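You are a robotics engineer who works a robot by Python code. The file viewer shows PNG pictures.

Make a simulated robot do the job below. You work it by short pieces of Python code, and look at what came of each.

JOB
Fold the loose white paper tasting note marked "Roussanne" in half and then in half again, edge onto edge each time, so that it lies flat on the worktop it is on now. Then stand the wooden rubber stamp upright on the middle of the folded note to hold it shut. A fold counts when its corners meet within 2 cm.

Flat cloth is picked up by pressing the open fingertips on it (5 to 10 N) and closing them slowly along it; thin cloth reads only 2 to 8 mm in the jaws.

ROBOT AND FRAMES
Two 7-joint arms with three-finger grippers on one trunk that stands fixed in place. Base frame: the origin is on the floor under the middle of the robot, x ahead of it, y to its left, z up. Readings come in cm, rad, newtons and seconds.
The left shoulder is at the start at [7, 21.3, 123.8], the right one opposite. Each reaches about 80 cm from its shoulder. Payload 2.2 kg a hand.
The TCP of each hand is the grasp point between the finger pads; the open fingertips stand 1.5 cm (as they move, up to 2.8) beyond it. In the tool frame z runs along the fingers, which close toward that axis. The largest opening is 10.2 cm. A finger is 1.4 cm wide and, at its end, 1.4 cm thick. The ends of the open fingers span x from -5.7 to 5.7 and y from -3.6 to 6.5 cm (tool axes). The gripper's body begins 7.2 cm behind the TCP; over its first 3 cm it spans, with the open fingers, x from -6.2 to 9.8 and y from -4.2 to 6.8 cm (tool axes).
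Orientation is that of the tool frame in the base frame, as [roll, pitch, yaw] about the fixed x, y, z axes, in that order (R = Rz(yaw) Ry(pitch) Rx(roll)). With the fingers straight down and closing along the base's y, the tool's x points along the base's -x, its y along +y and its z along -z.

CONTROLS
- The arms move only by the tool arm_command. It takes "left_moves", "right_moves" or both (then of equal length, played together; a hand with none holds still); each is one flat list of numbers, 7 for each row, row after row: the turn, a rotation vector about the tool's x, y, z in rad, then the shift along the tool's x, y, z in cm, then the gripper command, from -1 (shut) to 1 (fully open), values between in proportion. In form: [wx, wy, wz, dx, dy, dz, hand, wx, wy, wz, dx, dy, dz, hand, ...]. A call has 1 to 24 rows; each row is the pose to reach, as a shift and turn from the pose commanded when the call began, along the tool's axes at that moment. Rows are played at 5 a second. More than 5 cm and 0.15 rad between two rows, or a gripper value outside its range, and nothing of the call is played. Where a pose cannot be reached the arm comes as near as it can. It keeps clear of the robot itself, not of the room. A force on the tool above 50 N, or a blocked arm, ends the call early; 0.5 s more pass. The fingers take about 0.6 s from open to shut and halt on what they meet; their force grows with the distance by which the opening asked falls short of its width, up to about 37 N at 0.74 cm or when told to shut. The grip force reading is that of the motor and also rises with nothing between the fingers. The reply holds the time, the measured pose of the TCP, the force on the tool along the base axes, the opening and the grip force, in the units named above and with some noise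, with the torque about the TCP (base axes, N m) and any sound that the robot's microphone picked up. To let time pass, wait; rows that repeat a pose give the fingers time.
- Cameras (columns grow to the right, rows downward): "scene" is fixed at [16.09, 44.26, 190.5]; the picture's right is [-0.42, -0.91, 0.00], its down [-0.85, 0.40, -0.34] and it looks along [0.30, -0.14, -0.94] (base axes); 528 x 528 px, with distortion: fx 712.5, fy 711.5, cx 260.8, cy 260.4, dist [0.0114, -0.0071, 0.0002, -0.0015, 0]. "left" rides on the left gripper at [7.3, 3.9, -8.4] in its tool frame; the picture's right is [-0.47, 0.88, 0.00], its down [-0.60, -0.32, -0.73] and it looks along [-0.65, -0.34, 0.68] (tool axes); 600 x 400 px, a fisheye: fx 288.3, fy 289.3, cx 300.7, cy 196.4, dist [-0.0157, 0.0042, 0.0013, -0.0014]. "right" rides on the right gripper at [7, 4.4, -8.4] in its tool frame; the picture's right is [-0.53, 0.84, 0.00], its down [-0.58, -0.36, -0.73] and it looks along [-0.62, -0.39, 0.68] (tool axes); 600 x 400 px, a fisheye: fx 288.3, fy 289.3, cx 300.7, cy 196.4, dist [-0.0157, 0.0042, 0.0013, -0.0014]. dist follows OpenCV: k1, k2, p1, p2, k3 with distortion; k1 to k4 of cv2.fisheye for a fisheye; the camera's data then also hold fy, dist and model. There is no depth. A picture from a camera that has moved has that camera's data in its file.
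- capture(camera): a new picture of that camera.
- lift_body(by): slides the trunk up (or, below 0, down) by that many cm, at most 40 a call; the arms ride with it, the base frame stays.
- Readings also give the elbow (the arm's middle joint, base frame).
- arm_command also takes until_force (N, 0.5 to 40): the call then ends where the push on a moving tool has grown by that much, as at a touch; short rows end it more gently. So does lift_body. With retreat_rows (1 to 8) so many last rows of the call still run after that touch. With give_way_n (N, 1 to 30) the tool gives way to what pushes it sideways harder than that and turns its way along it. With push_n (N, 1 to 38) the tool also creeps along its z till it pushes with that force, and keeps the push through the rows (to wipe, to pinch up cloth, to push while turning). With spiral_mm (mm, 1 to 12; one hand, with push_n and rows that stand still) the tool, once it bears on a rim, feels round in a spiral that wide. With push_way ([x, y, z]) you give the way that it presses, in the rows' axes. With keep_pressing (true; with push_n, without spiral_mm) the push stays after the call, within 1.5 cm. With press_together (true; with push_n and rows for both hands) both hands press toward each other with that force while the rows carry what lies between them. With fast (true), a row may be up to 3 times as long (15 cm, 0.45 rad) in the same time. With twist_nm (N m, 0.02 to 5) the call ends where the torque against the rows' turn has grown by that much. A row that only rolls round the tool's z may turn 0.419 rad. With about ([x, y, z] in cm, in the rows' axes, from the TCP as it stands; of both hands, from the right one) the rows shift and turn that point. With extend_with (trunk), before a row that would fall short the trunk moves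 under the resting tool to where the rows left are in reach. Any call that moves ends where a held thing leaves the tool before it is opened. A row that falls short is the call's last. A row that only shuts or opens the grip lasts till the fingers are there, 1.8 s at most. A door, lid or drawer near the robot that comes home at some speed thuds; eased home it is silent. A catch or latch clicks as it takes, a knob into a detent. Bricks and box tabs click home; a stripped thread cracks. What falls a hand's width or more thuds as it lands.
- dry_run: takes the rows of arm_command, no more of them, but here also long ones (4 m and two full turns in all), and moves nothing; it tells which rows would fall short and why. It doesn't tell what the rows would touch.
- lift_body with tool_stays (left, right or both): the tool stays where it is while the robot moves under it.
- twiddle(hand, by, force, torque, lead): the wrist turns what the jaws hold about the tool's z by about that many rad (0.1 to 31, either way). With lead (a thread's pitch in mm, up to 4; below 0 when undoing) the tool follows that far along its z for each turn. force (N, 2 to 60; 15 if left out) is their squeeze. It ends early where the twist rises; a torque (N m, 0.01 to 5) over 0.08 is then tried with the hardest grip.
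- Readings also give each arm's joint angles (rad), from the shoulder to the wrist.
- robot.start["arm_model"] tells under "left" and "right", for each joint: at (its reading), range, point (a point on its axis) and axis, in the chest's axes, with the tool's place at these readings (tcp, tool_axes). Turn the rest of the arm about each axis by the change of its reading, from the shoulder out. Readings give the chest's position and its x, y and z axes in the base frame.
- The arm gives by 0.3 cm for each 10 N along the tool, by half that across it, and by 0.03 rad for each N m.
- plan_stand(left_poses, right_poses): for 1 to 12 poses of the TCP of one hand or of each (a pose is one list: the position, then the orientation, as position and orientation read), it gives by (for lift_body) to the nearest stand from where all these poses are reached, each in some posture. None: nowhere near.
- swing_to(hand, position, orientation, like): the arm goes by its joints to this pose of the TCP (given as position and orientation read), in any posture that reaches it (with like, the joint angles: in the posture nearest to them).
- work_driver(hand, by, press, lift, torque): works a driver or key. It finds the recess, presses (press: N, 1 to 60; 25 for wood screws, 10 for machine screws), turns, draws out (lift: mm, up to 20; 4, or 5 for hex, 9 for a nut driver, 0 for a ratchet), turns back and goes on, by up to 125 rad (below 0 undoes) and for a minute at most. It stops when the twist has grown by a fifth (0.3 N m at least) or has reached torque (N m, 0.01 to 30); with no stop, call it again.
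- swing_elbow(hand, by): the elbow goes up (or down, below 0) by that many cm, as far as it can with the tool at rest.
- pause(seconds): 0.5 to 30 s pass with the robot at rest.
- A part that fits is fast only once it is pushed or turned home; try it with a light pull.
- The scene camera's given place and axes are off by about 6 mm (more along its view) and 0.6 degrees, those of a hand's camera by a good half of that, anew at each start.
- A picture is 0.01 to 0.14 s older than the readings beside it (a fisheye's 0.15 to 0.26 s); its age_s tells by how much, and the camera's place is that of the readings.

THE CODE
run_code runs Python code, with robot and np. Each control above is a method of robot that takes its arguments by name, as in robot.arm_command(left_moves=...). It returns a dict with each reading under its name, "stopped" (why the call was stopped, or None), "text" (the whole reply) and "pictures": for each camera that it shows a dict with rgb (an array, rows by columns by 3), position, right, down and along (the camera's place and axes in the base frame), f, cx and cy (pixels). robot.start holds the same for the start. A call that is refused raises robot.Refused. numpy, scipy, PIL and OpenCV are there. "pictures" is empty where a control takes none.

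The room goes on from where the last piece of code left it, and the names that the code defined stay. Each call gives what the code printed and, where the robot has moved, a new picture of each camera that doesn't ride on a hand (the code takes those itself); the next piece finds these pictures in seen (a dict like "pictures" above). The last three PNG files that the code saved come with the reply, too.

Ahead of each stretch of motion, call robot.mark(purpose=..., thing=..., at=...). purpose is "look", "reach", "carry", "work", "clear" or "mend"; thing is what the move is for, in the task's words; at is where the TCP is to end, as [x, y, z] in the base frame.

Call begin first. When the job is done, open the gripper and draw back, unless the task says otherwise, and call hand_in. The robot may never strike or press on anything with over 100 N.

Request:
begin()

```text
The code runs in /workdir/runs/start0.
time: 0.0
left_position: [28.59, 44.24, 111.02]
left_orientation: [3.141, -0.001, -3.14]
left_force: [0.4, 0.0, 0.1]
left_moment: [0.0, 0.01, -0.02]
left_finger_gap: 10.01
left_finger_force: 0.2
left_joint angles: [0.672, 2.051, -0.637, 2.155, 1.93, -1.443, 0.265]
left_elbow: [1.16, 49.08, 134.87]
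right_position: [40.77, 6.64, 111.37]
right_orientation: [3.141, 0.001, -3.139]
right_force: [-0.4, 0.4, -0.1]
right_moment: [-0.01, 0.01, 0.03]
right_finger_gap: 9.95
right_finger_force: 0.1
right_joint angles: [1.829, 0.082, -1.569, 1.588, -1.312, 1.588, -1.634]
right_elbow: [36.32, -20.79, 131.56]
trunk travel left (down, up): [-77.5, 16.5]
chest position: [0.03, 0.03, 123.83]
chest axes: [[1.0, 0.0004, 0.0], [-0.0004, 1.0, 0.0], [0.0, 0.0, 1.0]]
at 0 s; pictures: scene
```

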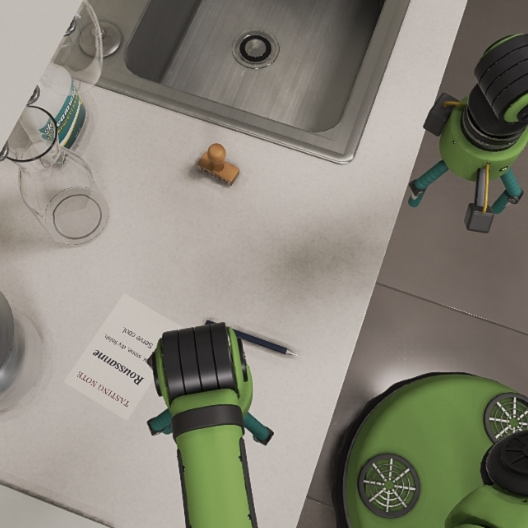

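```python
import json
from PIL import Image
def show(d):
    return {k:(v if k!='rgb' else v.shape) for k,v in d.items()}
print({k:v for k,v in robot.start.items() if k not in('pictures','text')})
for k,v in robot.start['pictures'].items(): print(k, show(v))
P={}
for c in ['scene','left','right']:
    r=robot.capture(camera=c)
    P[c]=r['pictures'][c]
    print(c, show(P[c]))
    im=Image.fromarray(P[c]['rgb']); im=im.resize((im.width*2,im.height*2),Image.LANCZOS); im.save(f'{c}0.png')
```

```text
{'stopped': None, 'time': 0.0, 'left_position': [28.59, 44.24, 111.02], 'left_orientation': [3.141, -0.001, -3.14], 'left_force': [0.4, 0.0, 0.1], 'left_moment': [0.0, 0.01, -0.02], 'left_finger_gap': 10.01, 'left_finger_force': 0.2, 'left_joint angles': [0.672, 2.051, -0.637, 2.155, 1.93, -1.443, 0.265], 'left_elbow': [1.16, 49.08, 134.87], 'right_position': [40.77, 6.64, 111.37], 'right_orientation': [3.141, 0.001, -3.139], 'right_force': [-0.4, 0.4, -0.1], 'right_moment': [-0.01, 0.01, 0.03], 'right_finger_gap': 9.95, 'right_finger_force': 0.1, 'right_joint angles': [1.829, 0.082, -1.569, 1.588, -1.312, 1.588, -1.634], 'right_elbow': [36.32, -20.79, 131.56], 'trunk travel left (down, up)': [-77.5, 16.5], 'chest position': [0.03, 0.03, 123.83], 'chest axes': [[1.0, 0.0004, 0.0], [-0.0004, 1.0, 0.0], [0.0, 0.0, 1.0]], 'arm_model': {'left': {'at': [0.67125, 2.05059, -0.6367, 2.15478, 1.93103, -1.44356, 0.26599], 'range': [[-1.15192, 2.96706], [-0.40143, 2.56563], [-2.56563, 2.56563], [0.03491, 2.51327], [-2.86234, 2.86234], [-2.00713, 2.00713], [-3.00197, 3.00197]], 'point': [[7.0, 14.62, 0.0], [7.0, 21.33, 0.0], [4.4, 29.35, 3.27], [1.1, 48.87, 11.15], [10.45, 49.12, 11.03], [28.57, 44.19, 8.63], [28.57, 44.19, 3.13]], 'axis': [[0.0, -1.0, 0.0], [0.7831, 0.0, 0.6219], [0.287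, -0.8871, -0.3614], [-0.022, 0.3711, -0.9283], [-0.9572, 0.2601, 0.1267], [-0.2622, -0.965, 0.0001], [-0.0001, 0.0001, 1.0]], 'slides': [False, False, False, False, False, False, False], 'tcp': [28.58, 44.19, -12.72], 'tool_axes': [[-1.0, -0.0006, -0.0001], [-0.0006, 1.0, -0.0001], [0.0001, -0.0001, -1.0]]}, 'right': {'at': [1.82893, 0.08116, -1.5694, 1.58773, -1.31336, 1.5886, -1.6331], 'range': [[-1.15192, 2.96706], [-0.40143, 2.56563], [-2.56563, 2.56563], [0.03491, 2.51327], [-2.86234, 2.86234], [-2.00713, 2.00713], [-3.00197, 3.00197]], 'point': [[7.0, -14.62, 0.0], [7.0, -21.33, 0.0], [15.72, -22.06, 2.3], [36.29, -20.91, 7.74], [39.61, -12.2, 8.63], [40.78, 6.69, 8.96], [40.78, 6.69, 3.46]], 'axis': [[0.0, -1.0, 0.0], [0.2552, 0.0, -0.9669], [0.9637, -0.0811, 0.2544], [-0.2553, -0.0013, 0.9668], [0.0616, 0.9979, 0.0177], [-0.9981, 0.0617, -0.0001], [0.0001, -0.0001, -1.0]], 'slides': [False, False, False, False, False, False, False], 'tcp': [40.78, 6.69, -12.39], 'tool_axes': [[-1.0, -0.0006, -0.0001], [-0.0006, 1.0, -0.0001], [0.0001, -0.0001, -1.0]]}}}
scene {'position': array([ 16.09,  44.26, 190.5 ]), 'right': array([-0.4212, -0.907 ,  0.    ]), 'down': array([-0.8544,  0.3968, -0.3355]), 'along': array([ 0.3043, -0.1413, -0.942 ]), 'f': 712.5, 'cx': 260.8, 'cy': 260.4, 'fy': 711.5, 'dist': array([ 0.0114, -0.0071,  0.0002, -0.0015,  0.    ]), 'model': 'radial', 'age_s': 0.04, 'rgb': (528, 528, 3)}
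right {'position': array([ 33.82,  11.19, 119.76]), 'right': array([0.5322, 0.8466, 0.0013]), 'down': array([ 0.5773, -0.364 ,  0.7309]), 'along': array([ 0.6192, -0.3883, -0.6825]), 'f': 288.3, 'cx': 300.7, 'cy': 196.4, 'fy': 289.3, 'dist': array([-0.0157,  0.0042,  0.0013, -0.0014]), 'model': 'fisheye', 'age_s': 0.154, 'rgb': (400, 600, 3)}
left {'position': array([ 21.2 ,  47.98, 119.49]), 'right': array([4.628e-01, 8.864e-01, 8.000e-04]), 'down': array([ 0.6042, -0.3161,  0.7315]), 'along': array([ 0.6487, -0.3381, -0.6819]), 'f': 288.3, 'cx': 300.7, 'cy': 196.4, 'fy': 289.3, 'dist': array([-0.0157,  0.0042,  0.0013, -0.0014]), 'model': 'fisheye', 'age_s': 0.226, 'rgb': (400, 600, 3)}
scene {'position': array([ 16.09,  44.26, 190.5 ]), 'right': array([-0.4212, -0.907 ,  0.    ]), 'down': array([-0.8544,  0.3968, -0.3355]), 'along': array([ 0.3043, -0.1413, -0.942 ]), 'f': 712.5, 'cx': 260.8, 'cy': 260.4, 'fy': 711.5, 'dist': array([ 0.0114, -0.0071,  0.0002, -0.0015,  0.    ]), 'model': 'radial', 'age_s': 0.04, 'rgb': (528, 528, 3)}
left {'position': array([ 21.2 ,  47.98, 119.49]), 'right': array([4.628e-01, 8.864e-01, 8.000e-04]), 'down': array([ 0.6042, -0.3161,  0.7315]), 'along': array([ 0.6487, -0.3381, -0.6819]), 'f': 288.3, 'cx': 300.7, 'cy': 196.4, 'fy': 289.3, 'dist': array([-0.0157,  0.0042,  0.0013, -0.0014]), 'model': 'fisheye', 'age_s': 0.226, 'rgb': (400, 600, 3)}
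right {'position': array([ 33.82,  11.19, 119.76]), 'right': array([0.5322, 0.8466, 0.0013]), 'down': array([ 0.5773, -0.364 ,  0.7309]), 'along': array([ 0.6192, -0.3883, -0.6825]), 'f': 288.3, 'cx': 300.7, 'cy': 196.4, 'fy': 289.3, 'dist': array([-0.0157,  0.0042,  0.0013, -0.0014]), 'model': 'fisheye', 'age_s': 0.154, 'rgb': (400, 600, 3)}
at 0 s; pictures: scene0.png, left0.png, right0.png
```

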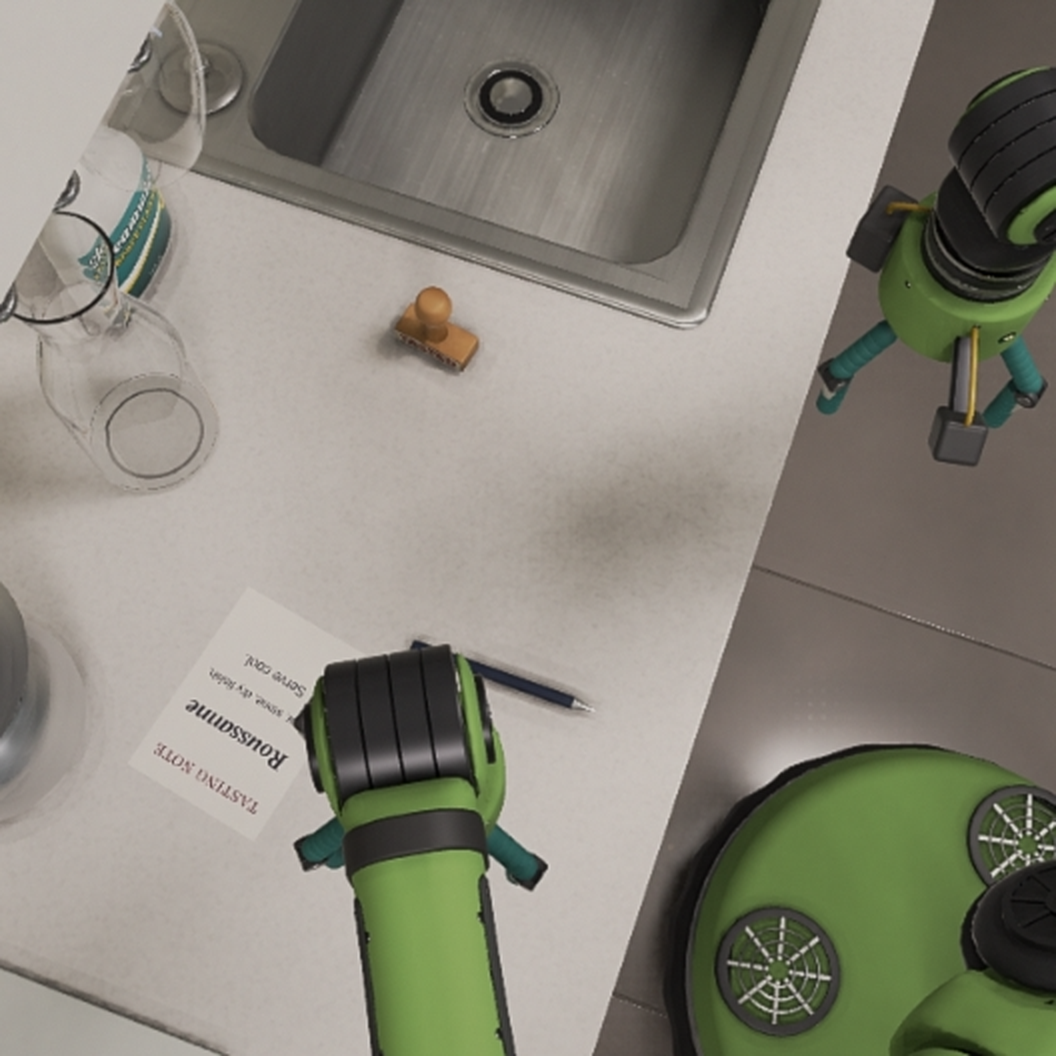

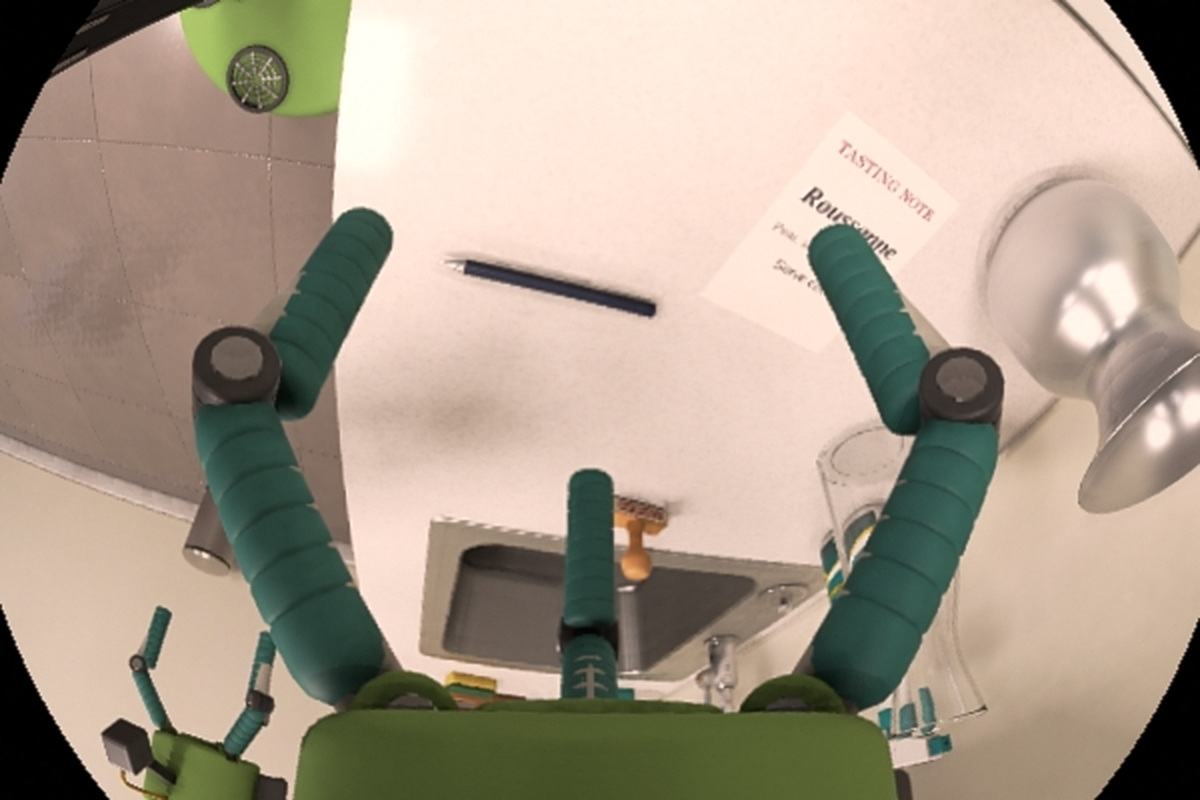

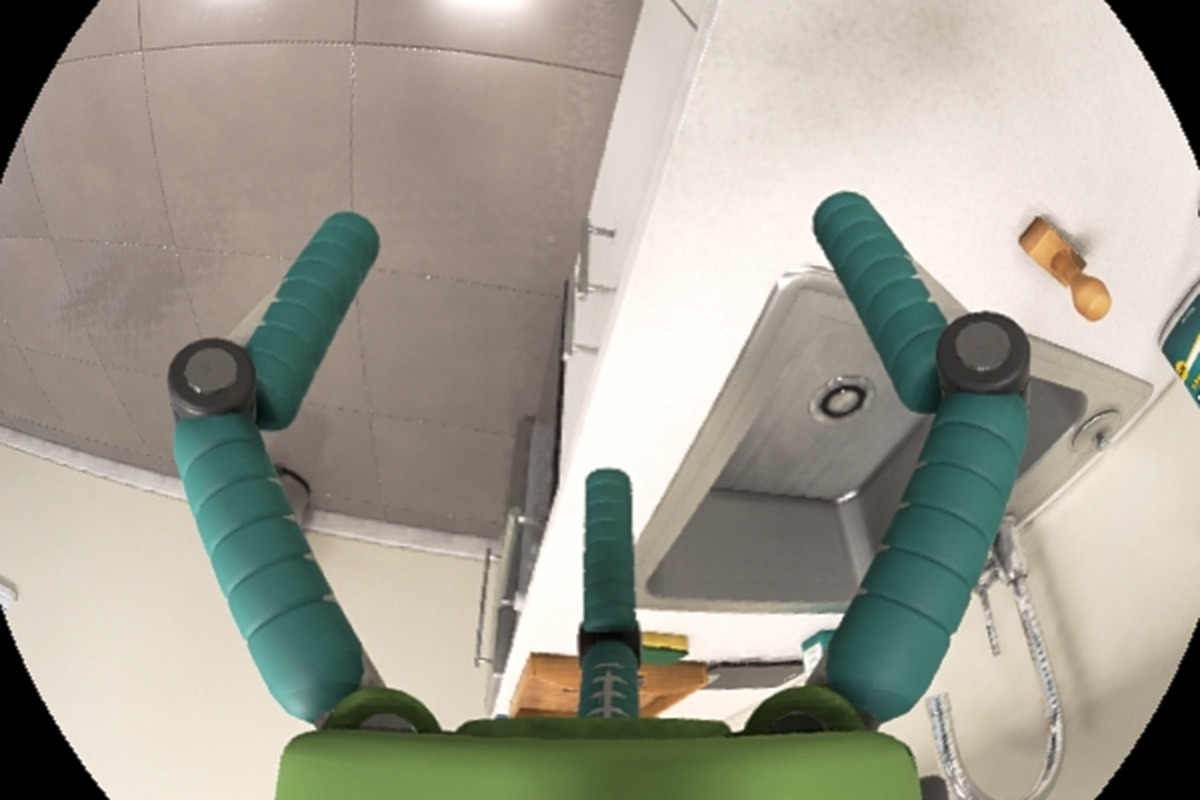

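```python
import cv2
from scipy.spatial.transform import Rotation as Rot
def ray(p,u,v):
    K=np.array([[p['f'],0,p['cx']],[0,p['fy'],p['cy']],[0,0,1.]])
    pt=np.array([[[u,v]]],float)
    if p['model']=='fisheye':
        xd=(u-p['cx'])/p['f']; yd=(v-p['cy'])/p['fy']; td=np.hypot(xd,yd); k=p['dist']; t=td
        for _ in range(20):
            t=td/(1+k[0]*t**2+k[1]*t**4+k[2]*t**6+k[3]*t**8)
        s=np.sin(t)/max(td,1e-9); d=np.array([xd*s,yd*s,np.cos(t)])
    else:
        x,y=cv2.undistortPoints(pt,K,np.array(p['dist']))[0,0]; d=np.array([x,y,1.])
    w=d[0]*np.array(p['right'])+d[1]*np.array(p['down'])+d[2]*np.array(p['along'])
    return np.array(p['position'],float), w/np.linalg.norm(w)
def proj(p,X):
    d=np.array(X,float)-p['position']; x,y,z=d@p['right'],d@p['down'],d@p['along']; k=p['dist']
    if p['model']=='fisheye':
        r=np.hypot(x,y); t=np.arctan2(r,z); td=t*(1+k[0]*t**2+k[1]*t**4+k[2]*t**6+k[3]*t**8)
        return np.array([p['cx']+p['f']*td*x/max(r,1e-9), p['cy']+p['fy']*td*y/max(r,1e-9)])
    x/=z;y/=z;r2=x*x+y*y;c=1+k[0]*r2+k[1]*r2*r2+k[4]*r2**3
    return np.array([p['cx']+p['f']*(x*c+2*k[2]*x*y+k[3]*(r2+2*x*x)), p['cy']+p['fy']*(y*c+k[2]*(r2+2*y*y)+2*k[3]*x*y)])
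def onz(p,u,v,z):
    o,d=ray(p,u,v); return o+d*(z-o[2])/d[2]
def tri(*obs):
    A=np.zeros((3,3));b=np.zeros(3);rs=[]
    for p,u,v in obs:
        o,d=ray(p,u,v);M=np.eye(3)-np.outer(d,d);A+=M;b+=M@o;rs.append((o,M))
    X=np.linalg.solve(A,b)
    return X,[round(float(np.linalg.norm(M@(X-o))),2) for o,M in rs]
def crop(p,box,s,name,enh=False):
    a=p['rgb'][box[1]:box[3],box[0]:box[2]]
    if enh:
        a=a.astype(float); lo,hi=np.percentile(a,enh[0]),np.percentile(a,enh[1]); a=np.clip((a-lo)/(hi-lo)*255,0,255).astype(np.uint8)
    im=Image.fromarray(a); im.resize((im.width*s,im.height*s),Image.BICUBIC).save(name)
np.set_printoptions(precision=2,suppress=True)
S,L,R_=P['scene'],P['left'],P['right']
h=lambda u,v:((u+0.5)/2-0.5,(v+0.5)/2-0.5)
for n,a,b in [('TL',(254,838),(849,112)),('TR',(129,763),(959,204)),('BR',(249,587),(817,352)),('pen tip',(594,710),(445,262)),('pen end',(414,646),(655,309)),('knob',(433,303),(636,567))]:
    print(n,tri((S,*h(*a)),(L,*h(*b))))
print('knob SR',tri((S,*h(433,303)),(R_,*h(1092,298))))
print('knob LR',tri((L,*h(636,567)),(R_,*h(1092,298))))
crop(S,(40,270,200,440),6,'a.png',(5,99.9)); crop(L,(330,40,500,200),6,'b.png',(30,99.9)); crop(S,(180,130,260,200),10,'c.png')
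```

```text
TL (array([35.11, 55.64, 90.84]), [0.12, 0.12])
TR (array([43.76, 61.71, 90.41]), [0.15, 0.15])
BR (array([52.21, 49.44, 90.41]), [0.11, 0.11])
pen tip (array([33.37, 30.82, 91.15]), [0.21, 0.21])
pen end (array([42.85, 40.43, 91.11]), [0.04, 0.04])
knob (array([64.71, 28.85, 96.63]), [0.09, 0.09])
knob SR (array([63.96, 29.34, 97.28]), [0.49, 0.49])
knob LR (array([63.26, 29.39, 97.35]), [0.01, 0.01])
at 0 s; pictures: a.png, b.png, c.png
```

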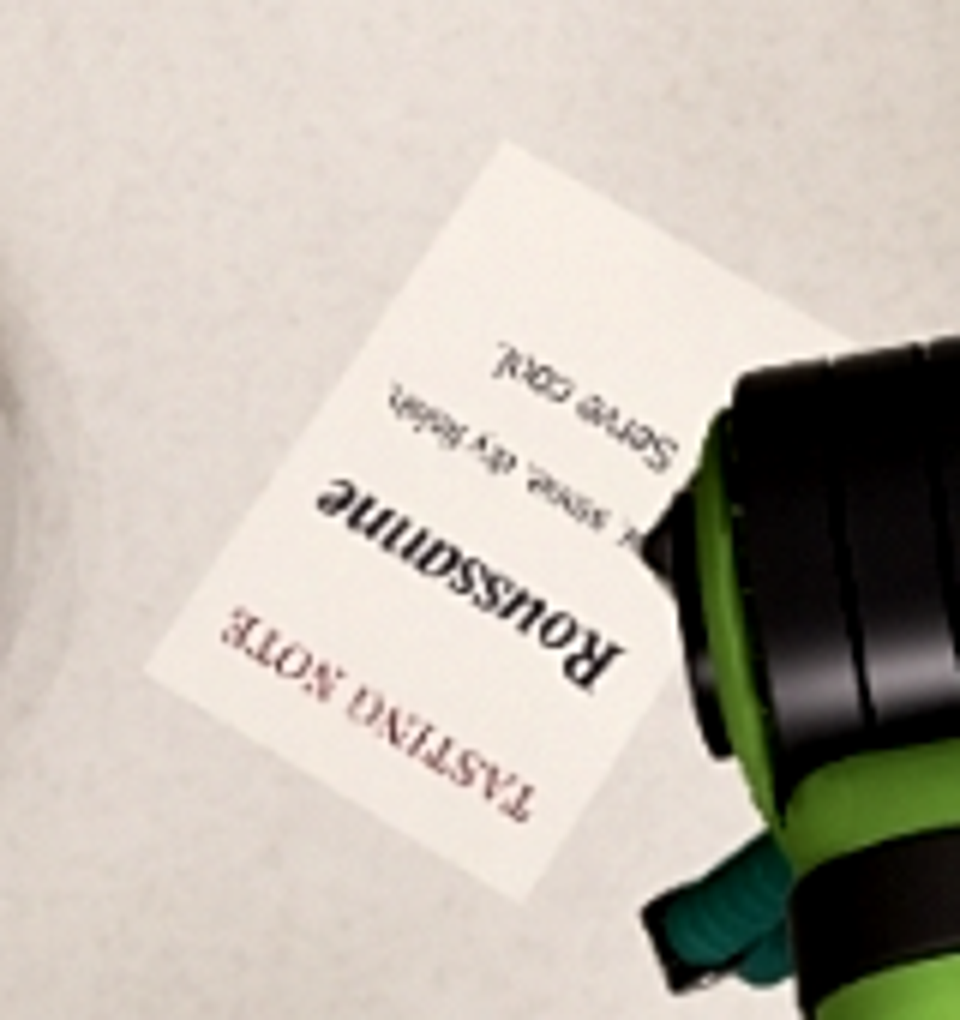

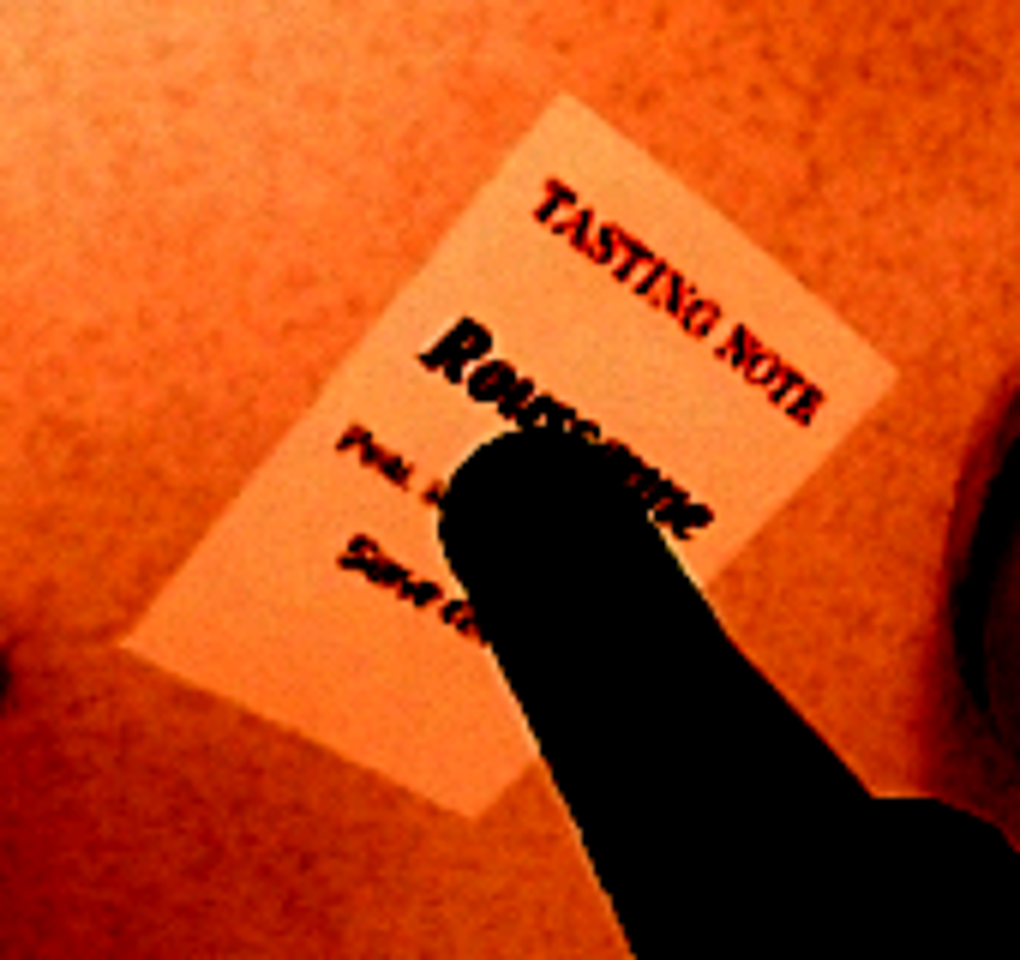

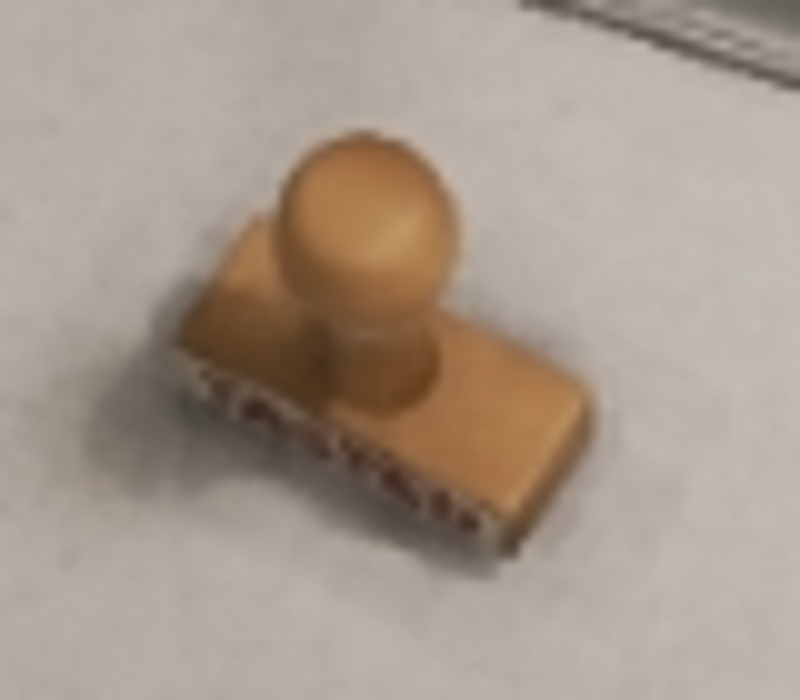

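```python
def projv(p,X):
    d=X-np.array(p['position']); x,y,z=d@p['right'],d@p['down'],d@p['along']; k=p['dist']
    if p['model']=='fisheye':
        r=np.hypot(x,y)+1e-9; t=np.arctan2(r,z); td=t*(1+k[0]*t**2+k[1]*t**4+k[2]*t**6+k[3]*t**8)
        return p['cx']+p['f']*td*x/r, p['cy']+p['fy']*td*y/r
    x=x/z;y=y/z;r2=x*x+y*y;c=1+k[0]*r2+k[1]*r2*r2+k[4]*r2**3
    return p['cx']+p['f']*(x*c+2*k[2]*x*y+k[3]*(r2+2*x*x)), p['cy']+p['fy']*(y*c+k[2]*(r2+2*y*y)+2*k[3]*x*y)
def topmap(p,x0,x1,y0,y1,z,s,name,step=5,enh=None,pts=()):
    xs=np.arange(x0,x1,1/s); ys=np.arange(y1,y0,-1/s)
    X,Y=np.meshgrid(xs,ys); W=np.stack([X,Y,np.full_like(X,z)],-1)
    u,v=projv(p,W)
    im=cv2.remap(p['rgb'],u.astype(np.float32),v.astype(np.float32),cv2.INTER_CUBIC)
    if enh:
        g=im.astype(float); lo=np.percentile(g.reshape(-1,3),enh[0],axis=0); hi=np.percentile(g.reshape(-1,3),enh[1],axis=0); im=np.clip((g-lo)/(hi-lo)*255,0,255).astype(np.uint8)
    im=np.ascontiguousarray(im); ov=im.copy()
    for x in np.arange(np.ceil(x0/step)*step,x1,step):
        cv2.line(ov,(int((x-x0)*s),0),(int((x-x0)*s),im.shape[0]),(0,0,255),1); cv2.putText(im,f'{x:g}',(int((x-x0)*s)+2,12),0,0.45,(0,0,255),1)
    for y in np.arange(np.ceil(y0/step)*step,y1,step):
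        cv2.line(ov,(0,int((y1-y)*s)),(im.shape[1],int((y1-y)*s)),(0,0,255),1); cv2.putText(im,f'{y:g}',(2,int((y1-y)*s)-2),0,0.45,(0,0,255),1)
    im=cv2.addWeighted(im,0.8,ov,0.2,0)
    for q in pts: cv2.circle(im,(int((q[0]-x0)*s),int((y1-q[1])*s)),4,(255,0,0),1)
    Image.fromarray(im).save(name); return im
ZT=90.5
topmap(S,0,90,0,90,ZT,11,'a.png'); topmap(L,0,90,0,90,ZT,11,'b.png')
cs=lambda box,s,u,v:(box[0]+(u+0.5)/s-0.5, box[1]+(v+0.5)/s-0.5)
for n,a,b in [('TL',(523,905),(563,90)),('TR',(143,668),(900,373)),('BR',(506,139),(472,820)),('BL',None,(118,645))]:
    lb=cs((330,40),6,*b)
    if a:
        sa=cs((40,270),6,*a); print(n,tri((S,*sa),(L,*lb)),onz(S,*sa,ZT),onz(L,*lb,ZT))
    else: print(n,onz(L,*lb,ZT))
```

```text
TL (array([34.94, 55.66, 90.79]), [0.19, 0.19]) [34.92 55.86 90.5 ] [35.16 55.57 90.5 ]
TR (array([43.89, 61.83, 90.26]), [0.15, 0.15]) [43.75 61.92 90.5 ] [43.79 61.59 90.5 ]
BR (array([52.29, 49.43, 90.42]), [0.13, 0.13]) [52.27 49.56 90.5 ] [52.2 49.3 90.5]
BL [43.53 43.29 90.5 ]
at 0 s; pictures: a.png, b.png
```

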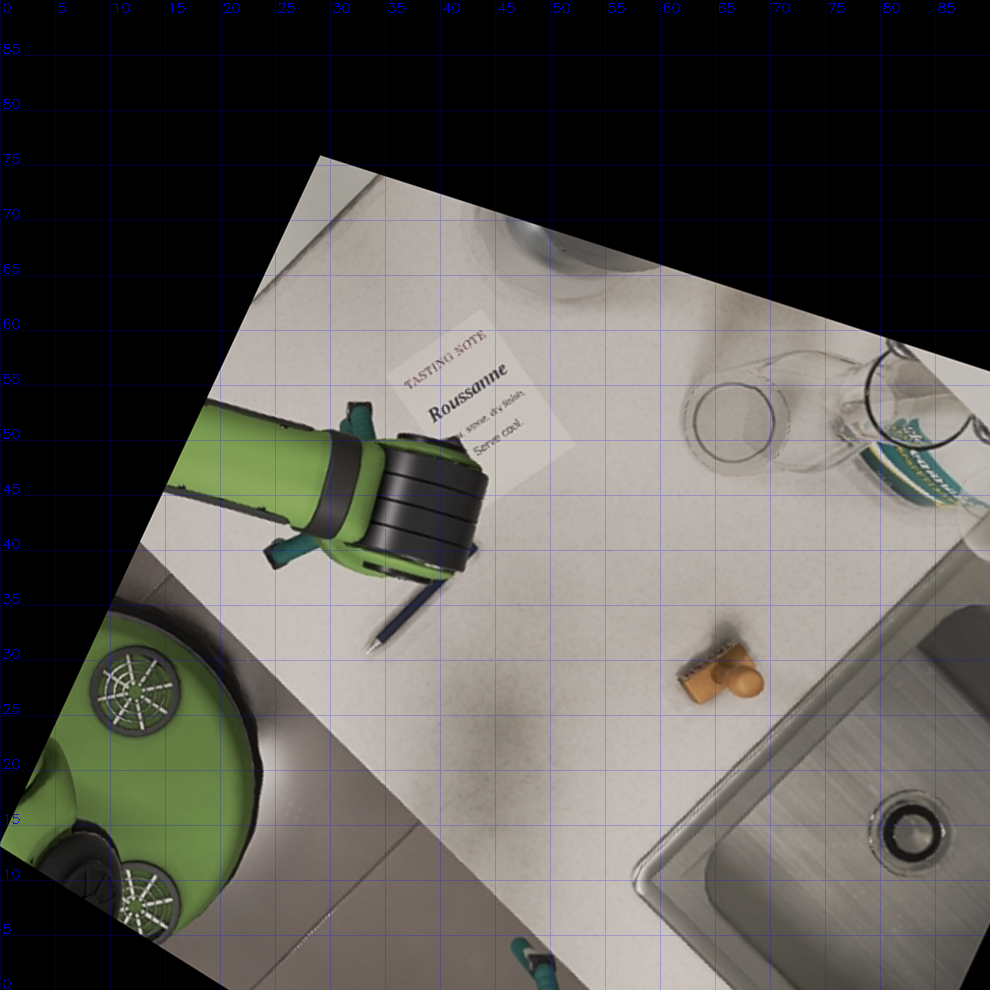

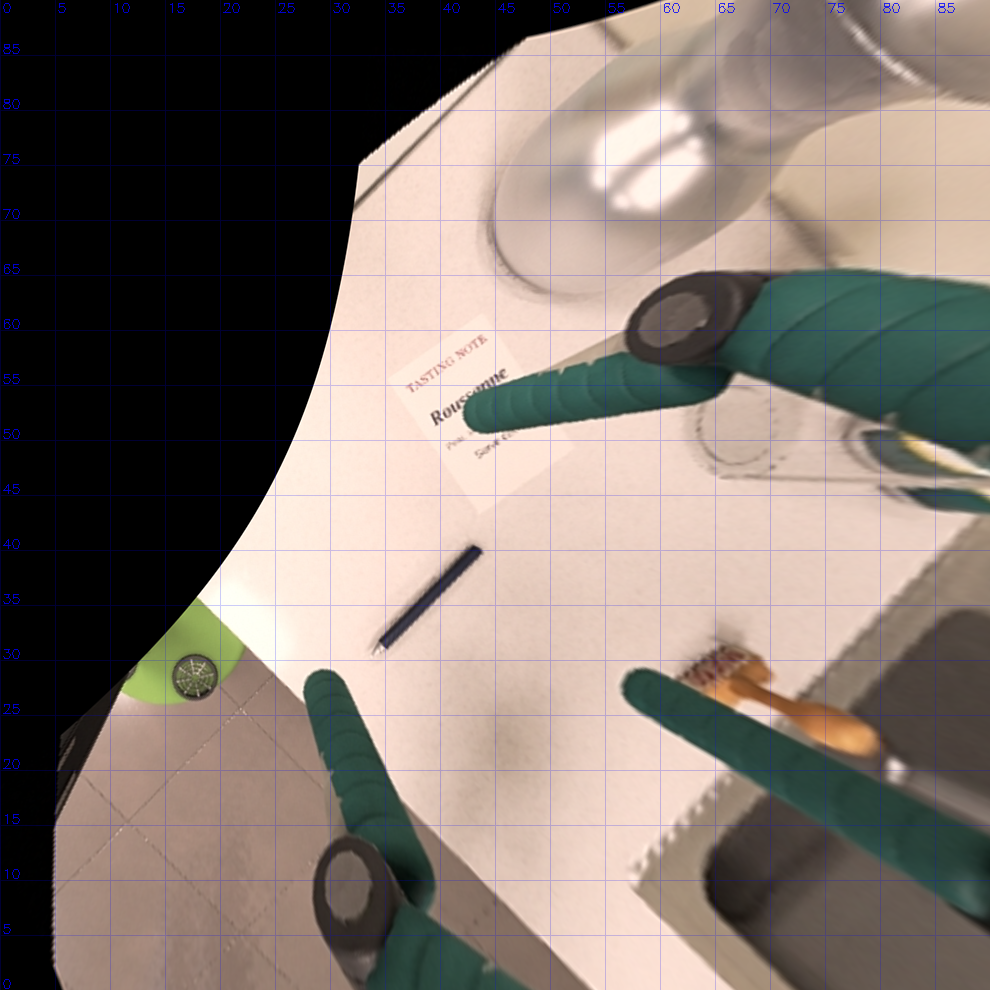

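```python
crop(S,(400,20,528,250),5,'a.png'); crop(S,(0,400,264,528),4,'b.png'); crop(L,(440,0,600,280),4,'c.png')
# worktop edge from scene
g=S['rgb'].astype(float).mean(2); pts=[]
for v in list(range(10,170,10))+list(range(230,520,10)):
    u0=int(467-(467-296)*v/528); seg=g[v,u0-8:u0+9]; d=-(np.diff(seg)); i=np.argmax(d); w=d[max(i-1,0):i+2].clip(0); 
    uu=u0-8+0.5+(np.arange(max(i-1,0),max(i-1,0)+len(w))*w).sum()/w.sum(); pts.append(onz(S,uu,v,ZT))
pts=np.array(pts); A=np.polyfit(pts[:,0],pts[:,1],1); print(A, np.abs(np.polyval(A,pts[:,0])-pts[:,1]).max())
g=L['rgb'].astype(float).mean(2); pts2=[]
for v in list(range(10,130,10))+list(range(215,260,10)):
    seg=g[v,160:182]; d=np.diff(seg); i=np.argmax(d); pts2.append(onz(L,160+i+0.5,v,ZT))
pts2=np.array(pts2); print(np.c_[pts2,pts2[:,0]+pts2[:,1]])
for uv in [(708,10),(690,90),(660,170)]: print(onz(R_,*h(*uv),ZT))
# finger geometry in tool frame, from the left camera
def Rm(o): return Rot.from_euler('xyz',o).as_matrix()
st=robot.start
RL=Rm(st['left_orientation']); pL=np.array(st['left_position'])
def inplane(uv,ang):
    o,d=ray(L,*h(*uv)); o=RL.T@(o-pL); d=RL.T@d; a=np.radians(ang); nn=np.array([-np.sin(a),np.cos(a),0]); X=o-d*(o@nn)/(d@nn); return np.hypot(X[0],X[1]),X[2]
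for n,uv in [('tip',(838,253)),('distal top',(908,410)),('knuckle',(958,395)),('base',(845,680))]: print(n,inplane(uv,90))
for n,uv in [('tip',(362,238)),('distal top',(297,395)),('knuckle',(240,378)),('base',(345,680))]: print(n,inplane(uv,-30))
```

```text
[-1.  53.4] 0.6411179287102797
[[18.63 34.95 90.5  53.58]
 [19.45 34.19 90.5  53.64]
 [20.27 33.41 90.5  53.68]
 [21.1  32.6  90.5  53.7 ]
 [21.94 31.76 90.5  53.71]
 [22.8  30.89 90.5  53.69]
 [23.67 29.99 90.5  53.65]
 [24.63 29.14 90.5  53.77]
 [25.54 28.15 90.5  53.69]
 [26.55 27.23 90.5  53.77]
 [27.51 26.13 90.5  53.65]
 [29.05 25.81 90.5  54.86]
 [42.46 11.43 90.5  53.89]
 [44.49  9.15 90.5  53.65]
 [46.82  6.82 90.5  53.64]
 [49.48  4.43 90.5  53.91]
 [52.35  1.5  90.5  53.85]]
[40.21 13.27 90.5 ]
[43.61 10.4  90.5 ]
[46.94  6.74 90.5 ]
tip (np.float64(5.223956691722199), np.float64(0.8132082713234681))
distal top (np.float64(5.1145288113783245), np.float64(-3.304563859914426))
knuckle (np.float64(5.959709005033676), np.float64(-3.36111691410073))
base (np.float64(3.251556287336107), np.float64(-6.943728899353171))
tip (np.float64(5.52485285924815), np.float64(0.5320314624971392))
distal top (np.float64(5.28796596412976), np.float64(-3.4097431281892705))
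knuckle (np.float64(6.182433766813229), np.float64(-3.526280426930935))
base (np.float64(3.635133088992531), np.float64(-7.063223503660442))
at 0 s; pictures: a.png, b.png, c.png
```

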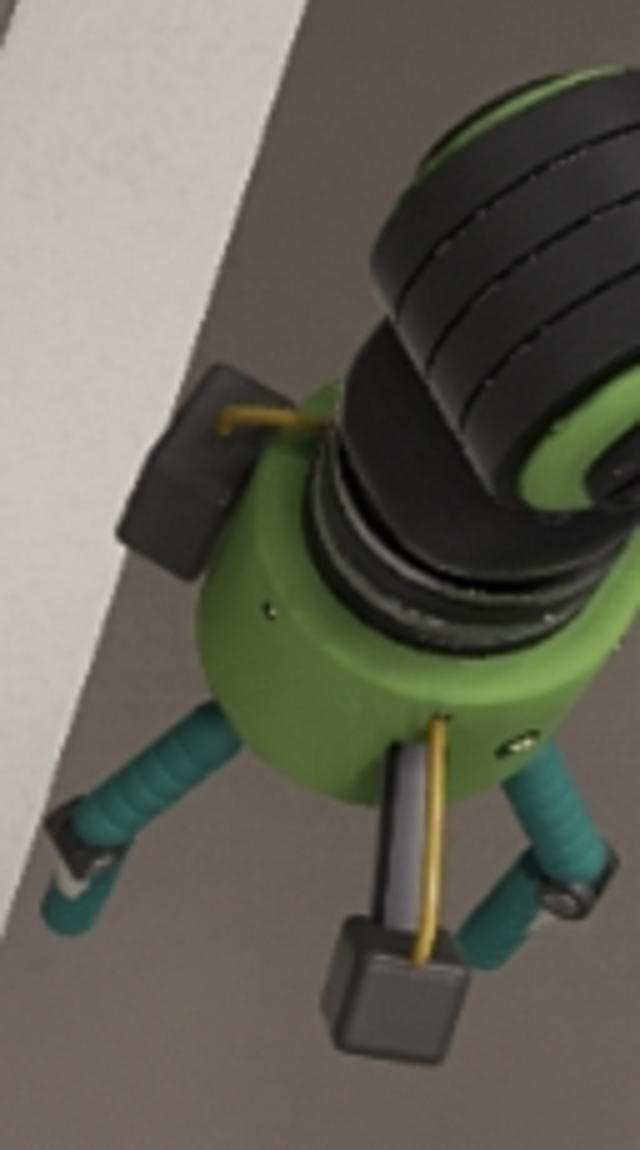

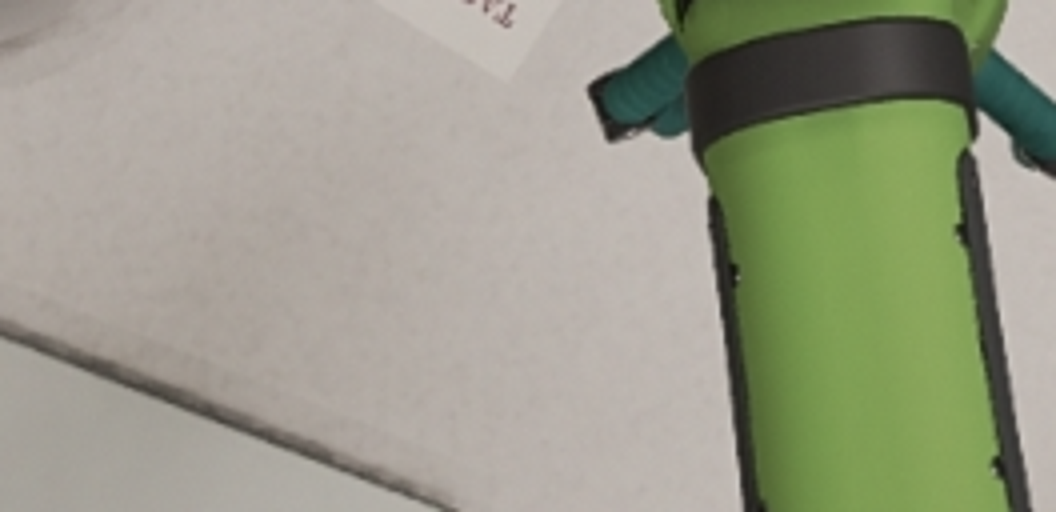

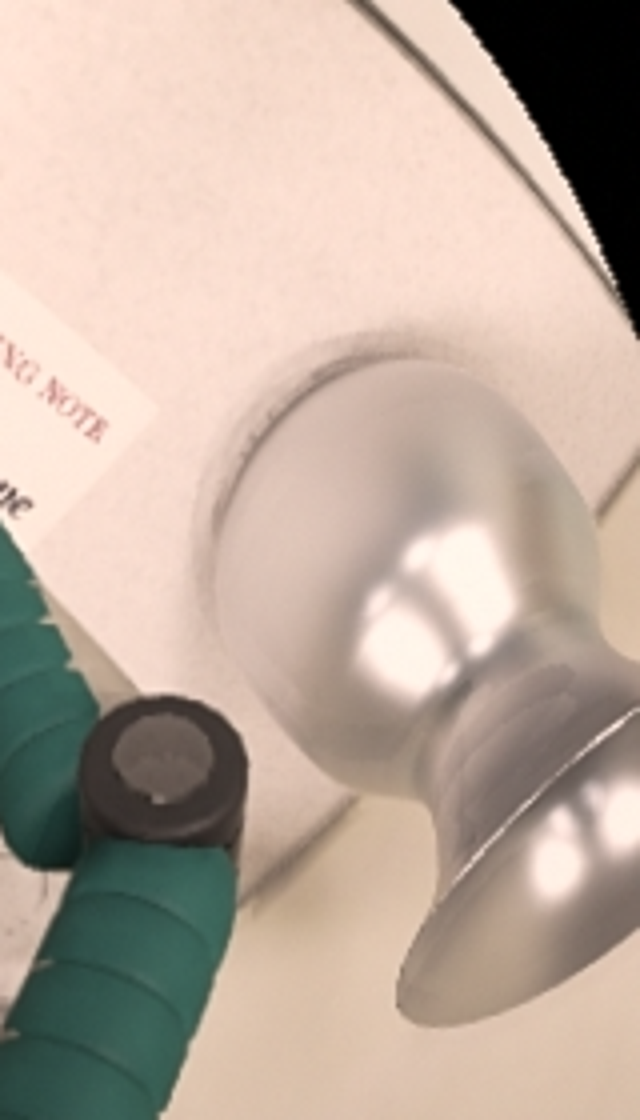

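```python
from scipy.spatial.transform import Slerp
N_=np.array([1,1,0])/2**.5; E_=np.array([1,-1,0])/2**.5; U_=np.array([0,0,1.])
O_=np.array([37.0,16.65,0])
def W(e,n,z): return O_+e*E_+n*N_+(ZT+z)*U_
def loc(X):
    d=np.array(X,float)-O_; return np.array([d@E_,d@N_,d[2]-ZT])
def V(e,n,z): return e*E_+n*N_+z*U_
def Rz(a): return Rot.from_euler('z',a,degrees=True).as_matrix()
def Rax(ax,a): return Rot.from_rotvec(np.array(ax)/np.linalg.norm(ax)*np.radians(a)).as_matrix()
def frame(zdir,fdir,fang):
    "tool z along zdir; the tool's radial direction at angle fang (deg) along fdir"
    z=np.array(zdir,float); z/=np.linalg.norm(z); f=np.array(fdir,float); f-=z*(f@z); f/=np.linalg.norm(f)
    return np.c_[f,np.cross(z,f),z]@Rz(-fang)
def eul(R): return list(map(float,Rot.from_matrix(R).as_euler('xyz')))
CMD={s:(np.array(st[s+'_position']),Rm(st[s+'_orientation'])) for s in('left','right')}
def rows(side,poses,base=None):
    p0,R0=base or CMD[side]; out=[]
    for p,R,g in poses:
        out+=list(Rot.from_matrix(R0.T@R).as_rotvec())+list(R0.T@(np.array(p)-p0))+[g]
    return [float(x) for x in out]
AM=st['arm_model']
def fk(side,q,chest=(0,0,123.8)):
    m=AM[side]; R=np.eye(3); t=np.zeros(3); pts=[]; axs=[]
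    for i in range(7):
        a=np.array(m['axis'][i]); a/=np.linalg.norm(a); p=np.array(m['point'][i]); pts.append(R@p+t+chest); axs.append(R@a)
        Ri=Rot.from_rotvec(a*(q[i]-m['at'][i])).as_matrix(); t=R@(p-Ri@p)+t; R=R@Ri
    return R@np.array(m['tcp'])+t+chest, R@np.array(m['tool_axes']).T, np.array(pts), np.array(axs)
def ik(side,p,R,q0,chest=(0,0,123.8),it=80,null=0.0):
    q=np.array(q0,float); rg=np.array(AM[side]['range'])
    for k in range(it):
        pp,RR,pts,axs=fk(side,q,chest); e=np.r_[(p-pp)/20,Rot.from_matrix(R@RR.T).as_rotvec()]
        if np.linalg.norm(e)<2e-4 and (k>5 or not null): break
        J=np.r_[np.cross(axs,pp-pts).T/20,axs.T]; Jp=J.T@np.linalg.inv(J@J.T+1e-3*np.eye(6)); dq=Jp@e
        if null and k<it-10:
            x=(q-rg.mean(1))/(rg[:,1]-rg[:,0])*2; dq+=(np.eye(7)-np.linalg.pinv(J)@J)@(-null*x**5)
        dq*=min(1,0.3/np.abs(dq).max()); q=np.clip(q+dq,rg[:,0]+0.02,rg[:,1]-0.02)
    return q,np.linalg.norm(e[:3])*20,np.linalg.norm(e[3:])
def allsol(side,p,R,chest=(0,0,123.8),n=40):
    rg=np.array(AM[side]['range']); rs=np.random.RandomState(0); out=[]
    for _ in range(n):
        q,ep,er=ik(side,p,R,rs.uniform(rg[:,0],rg[:,1]),chest,null=0.3)
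        if ep<0.1 and er<0.01 and all(np.abs(q-o).max()>0.5 for o in out): out.append(q)
    return out
def flipR(psi,fang=210,inner=True):
    z=V(0,np.cos(np.radians(psi)),-np.sin(np.radians(psi))); up=V(0,np.sin(np.radians(psi)),np.cos(np.radians(psi)))
    return frame(z,up if inner else -up,fang)
for nm,psi,n,z in [('grip',10,-3.5,0.5),('mid',70,1,8),('end',135,12,2.5),('end150',150,12.5,2.5)]:
    for q in allsol('left',W(2,n,z),flipR(psi)):
        print(nm,q,loc(fk('left',q)[2][3]))
print('shoulders',loc([7,21.3,123.8]),loc([7,-21.3,123.8]))
```

```text
grip [-0.31 -0.1  -0.75  1.83 -1.67 -1.49  1.98] [-25.91 -26.5    4.29]
grip [-0.34 -0.14 -0.72  1.83  1.44  1.44 -1.15] [-25.8  -27.64   4.64]
mid [ 1.64  0.67 -1.85  2.28 -1.92  1.62 -0.2 ] [-18.45  11.76  34.24]
mid [ 1.33  0.7  -1.52  2.28  1.11 -1.85  2.84] [-19.63  11.43  27.54]
end [ 1.21  0.68 -1.44  0.92 -1.07  1.76 -1.61] [-19.53  10.73  24.78]
end [ 1.26  0.68 -1.55  0.92  2.15 -1.72  1.51] [-19.38  10.96  25.69]
end [ 1.46 -0.16  2.01  0.92 -1.73 -1.93  0.56] [-1.88  1.67 28.63]
end [ 1.51 -0.13  2.13  0.92  1.3   1.87 -2.56] [-2.2   2.27 29.82]
shoulders [-24.5  -17.93  33.3 ] [  5.62 -48.05  33.3 ]
at 0 s; pictures: none, as the robot has not moved
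```

```python
pR=np.array(st['right_position'])
for uv in [(118,535),(215,365),(192,580)]:
    for z in (120,123,126):
        X=onz(S,*cs((400,20),5,*uv),z); print(uv,z,(X-pR)[:2],np.hypot(*(X-pR)[:2]).round(1))
def rollR(rho,fang=210,pitch=0):
    z=V(0,np.cos(np.radians(pitch)),-np.sin(np.radians(pitch)))
    return Rax(-N_,rho)@frame(z,U_,fang)
def interp(a,b,n,ease=False):
    sl=Slerp([0,1],Rot.from_matrix([a[1],b[1]])); out=[]
    for i in range(1,n+1):
        t=i/n
        if ease: t=0.5*t+0.5*(3*t*t-2*t**3)
        out.append((np.array(a[0])*(1-t)+np.array(b[0])*t,sl(t).as_matrix(),a[2]*(1-t)+b[2]*t))
    return out
for fang in (210,90,-30):
    q=np.array(st['right_joint angles']); path=interp((*CMD['right'],1),(W(9.3,-9,0),rollR(0,fang),0),16)
    path+=[(W(9.3,-3,0),rollR(0,fang),0)]+[(W(3+6.3*np.cos(np.radians(a)),1,1+6*np.sin(np.radians(a))),rollR(a*200/180,fang),0) for a in range(0,181,30)]
    print('fang',fang)
    for i,(p,R,g) in enumerate(path):
        q,ep,er=ik('right',p,R,q,null=0.1,it=40)
        if i in(7,15,16,20,23): print(i,q,round(ep,2),round(er,2),loc(fk('right',q)[2][3]))
    d=robot.dry_run(right_moves=rows('right',path)); print(d['text'])
```

```text
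(118, 535) 120 [4.91 3.71] 6.2
(118, 535) 123 [3.65 5.15] 6.3
(118, 535) 126 [2.39 6.6 ] 7.0
(215, 365) 120 [ 7.86 -0.48] 7.9
(215, 365) 123 [6.47 1.14] 6.6
(215, 365) 126 [5.09 2.76] 5.8
(192, 580) 120 [3.21 2.77] 4.2
(192, 580) 123 [2.02 4.25] 4.7
(192, 580) 126 [0.84 5.74] 5.8
fang 210
7 [ 1.79  0.11 -2.07  2.33 -2.55  1.41 -1.2 ] 0.0 0.0 [ 27.36 -27.57  38.4 ]
15 [ 1.51 -0.38 -2.55  2.08 -2.84  1.99 -0.52] 3.42 0.83 [ 15.87 -19.84  29.27]
16 [ 1.53 -0.38 -2.55  1.92 -2.84  1.84 -0.59] 2.91 0.81 [ 15.93 -19.78  29.88]
20 [ 1.71 -0.38 -2.55  1.99 -2.84  1.81 -2.5 ] 9.9 0.64 [ 16.05 -19.66  34.85]
23 [ 0.07 -0.33 -2.55  0.35 -2.84  1.99 -2.98] 45.72 2.0 [ -2.6  -40.31   5.2 ]
right hand would fall short: row 11, 12, 13, 14, 15, 16, 17, 18, 19, 20, 21, 22, 23 (row 11: the arm would meet the robot's body; short by 1.1 cm and 0.105 rad; another posture of the arm reaches the last pose; with extend_with the robot looks for a place from which the rows are in reach)
fang 90
7 [ 1.35  0.59 -1.67  2.32 -2.47  0.98 -0.87] 0.0 0.0 [ 34.15 -39.89  27.09]
15 [-0.2   0.42 -0.78  1.93 -2.38 -0.1  -2.19] 0.0 0.0 [ 10.44 -57.86   5.03]
16 [-0.07  0.25 -0.78  1.78 -2.33 -0.03 -2.26] 0.0 0.0 [  9.49 -52.12   3.52]
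20 [-0.11  0.02 -0.82  1.94 -2.84  0.29 -2.98] 2.43 0.7 [  3.57 -48.05   3.07]
23 [ 1.39 -0.38 -2.55  1.78 -2.84  1.85 -2.32] 14.25 0.76 [ 15.4  -20.31  26.07]
right hand would fall short: row 21, 22, 23, 24 (row 21: joint 5, 7 at its end (1 is at the shoulder); short by 3.5 cm and 0.646 rad; another posture of the arm reaches the last pose; with extend_with the robot looks for a place from which the rows are in reach)
fang -30
7 [ 1.19  0.7  -1.51  1.99 -1.37  0.63 -1.  ] 0.0 0.0 [ 34.26 -43.91  24.26]
15 [-0.11  0.49 -0.9   1.93 -1.88 -0.2  -0.52] 0.0 0.0 [ 13.43 -57.47   5.57]
16 [-0.03  0.29 -0.85  1.78 -1.79 -0.09 -0.66] 0.0 0.0 [ 11.04 -52.03   3.75]
20 [-0.22 -0.09 -0.7   1.91 -2.73  0.27 -1.84] 0.0 0.0 [ -0.77 -47.89   3.69]
23 [-0.26 -0.12 -0.82  1.66 -2.84 -0.01 -2.98] 0.08 0.55 [ -2.41 -48.15   4.09]
right hand would fall short: row 23, 24 (row 23: joint 3, 7 at its end (1 is at the shoulder); short by 0.6 cm and 0.122 rad; another posture of the arm reaches the last pose; with extend_with the robot looks for a place from which the rows are in reach)
at 0 s; pictures: scene
```

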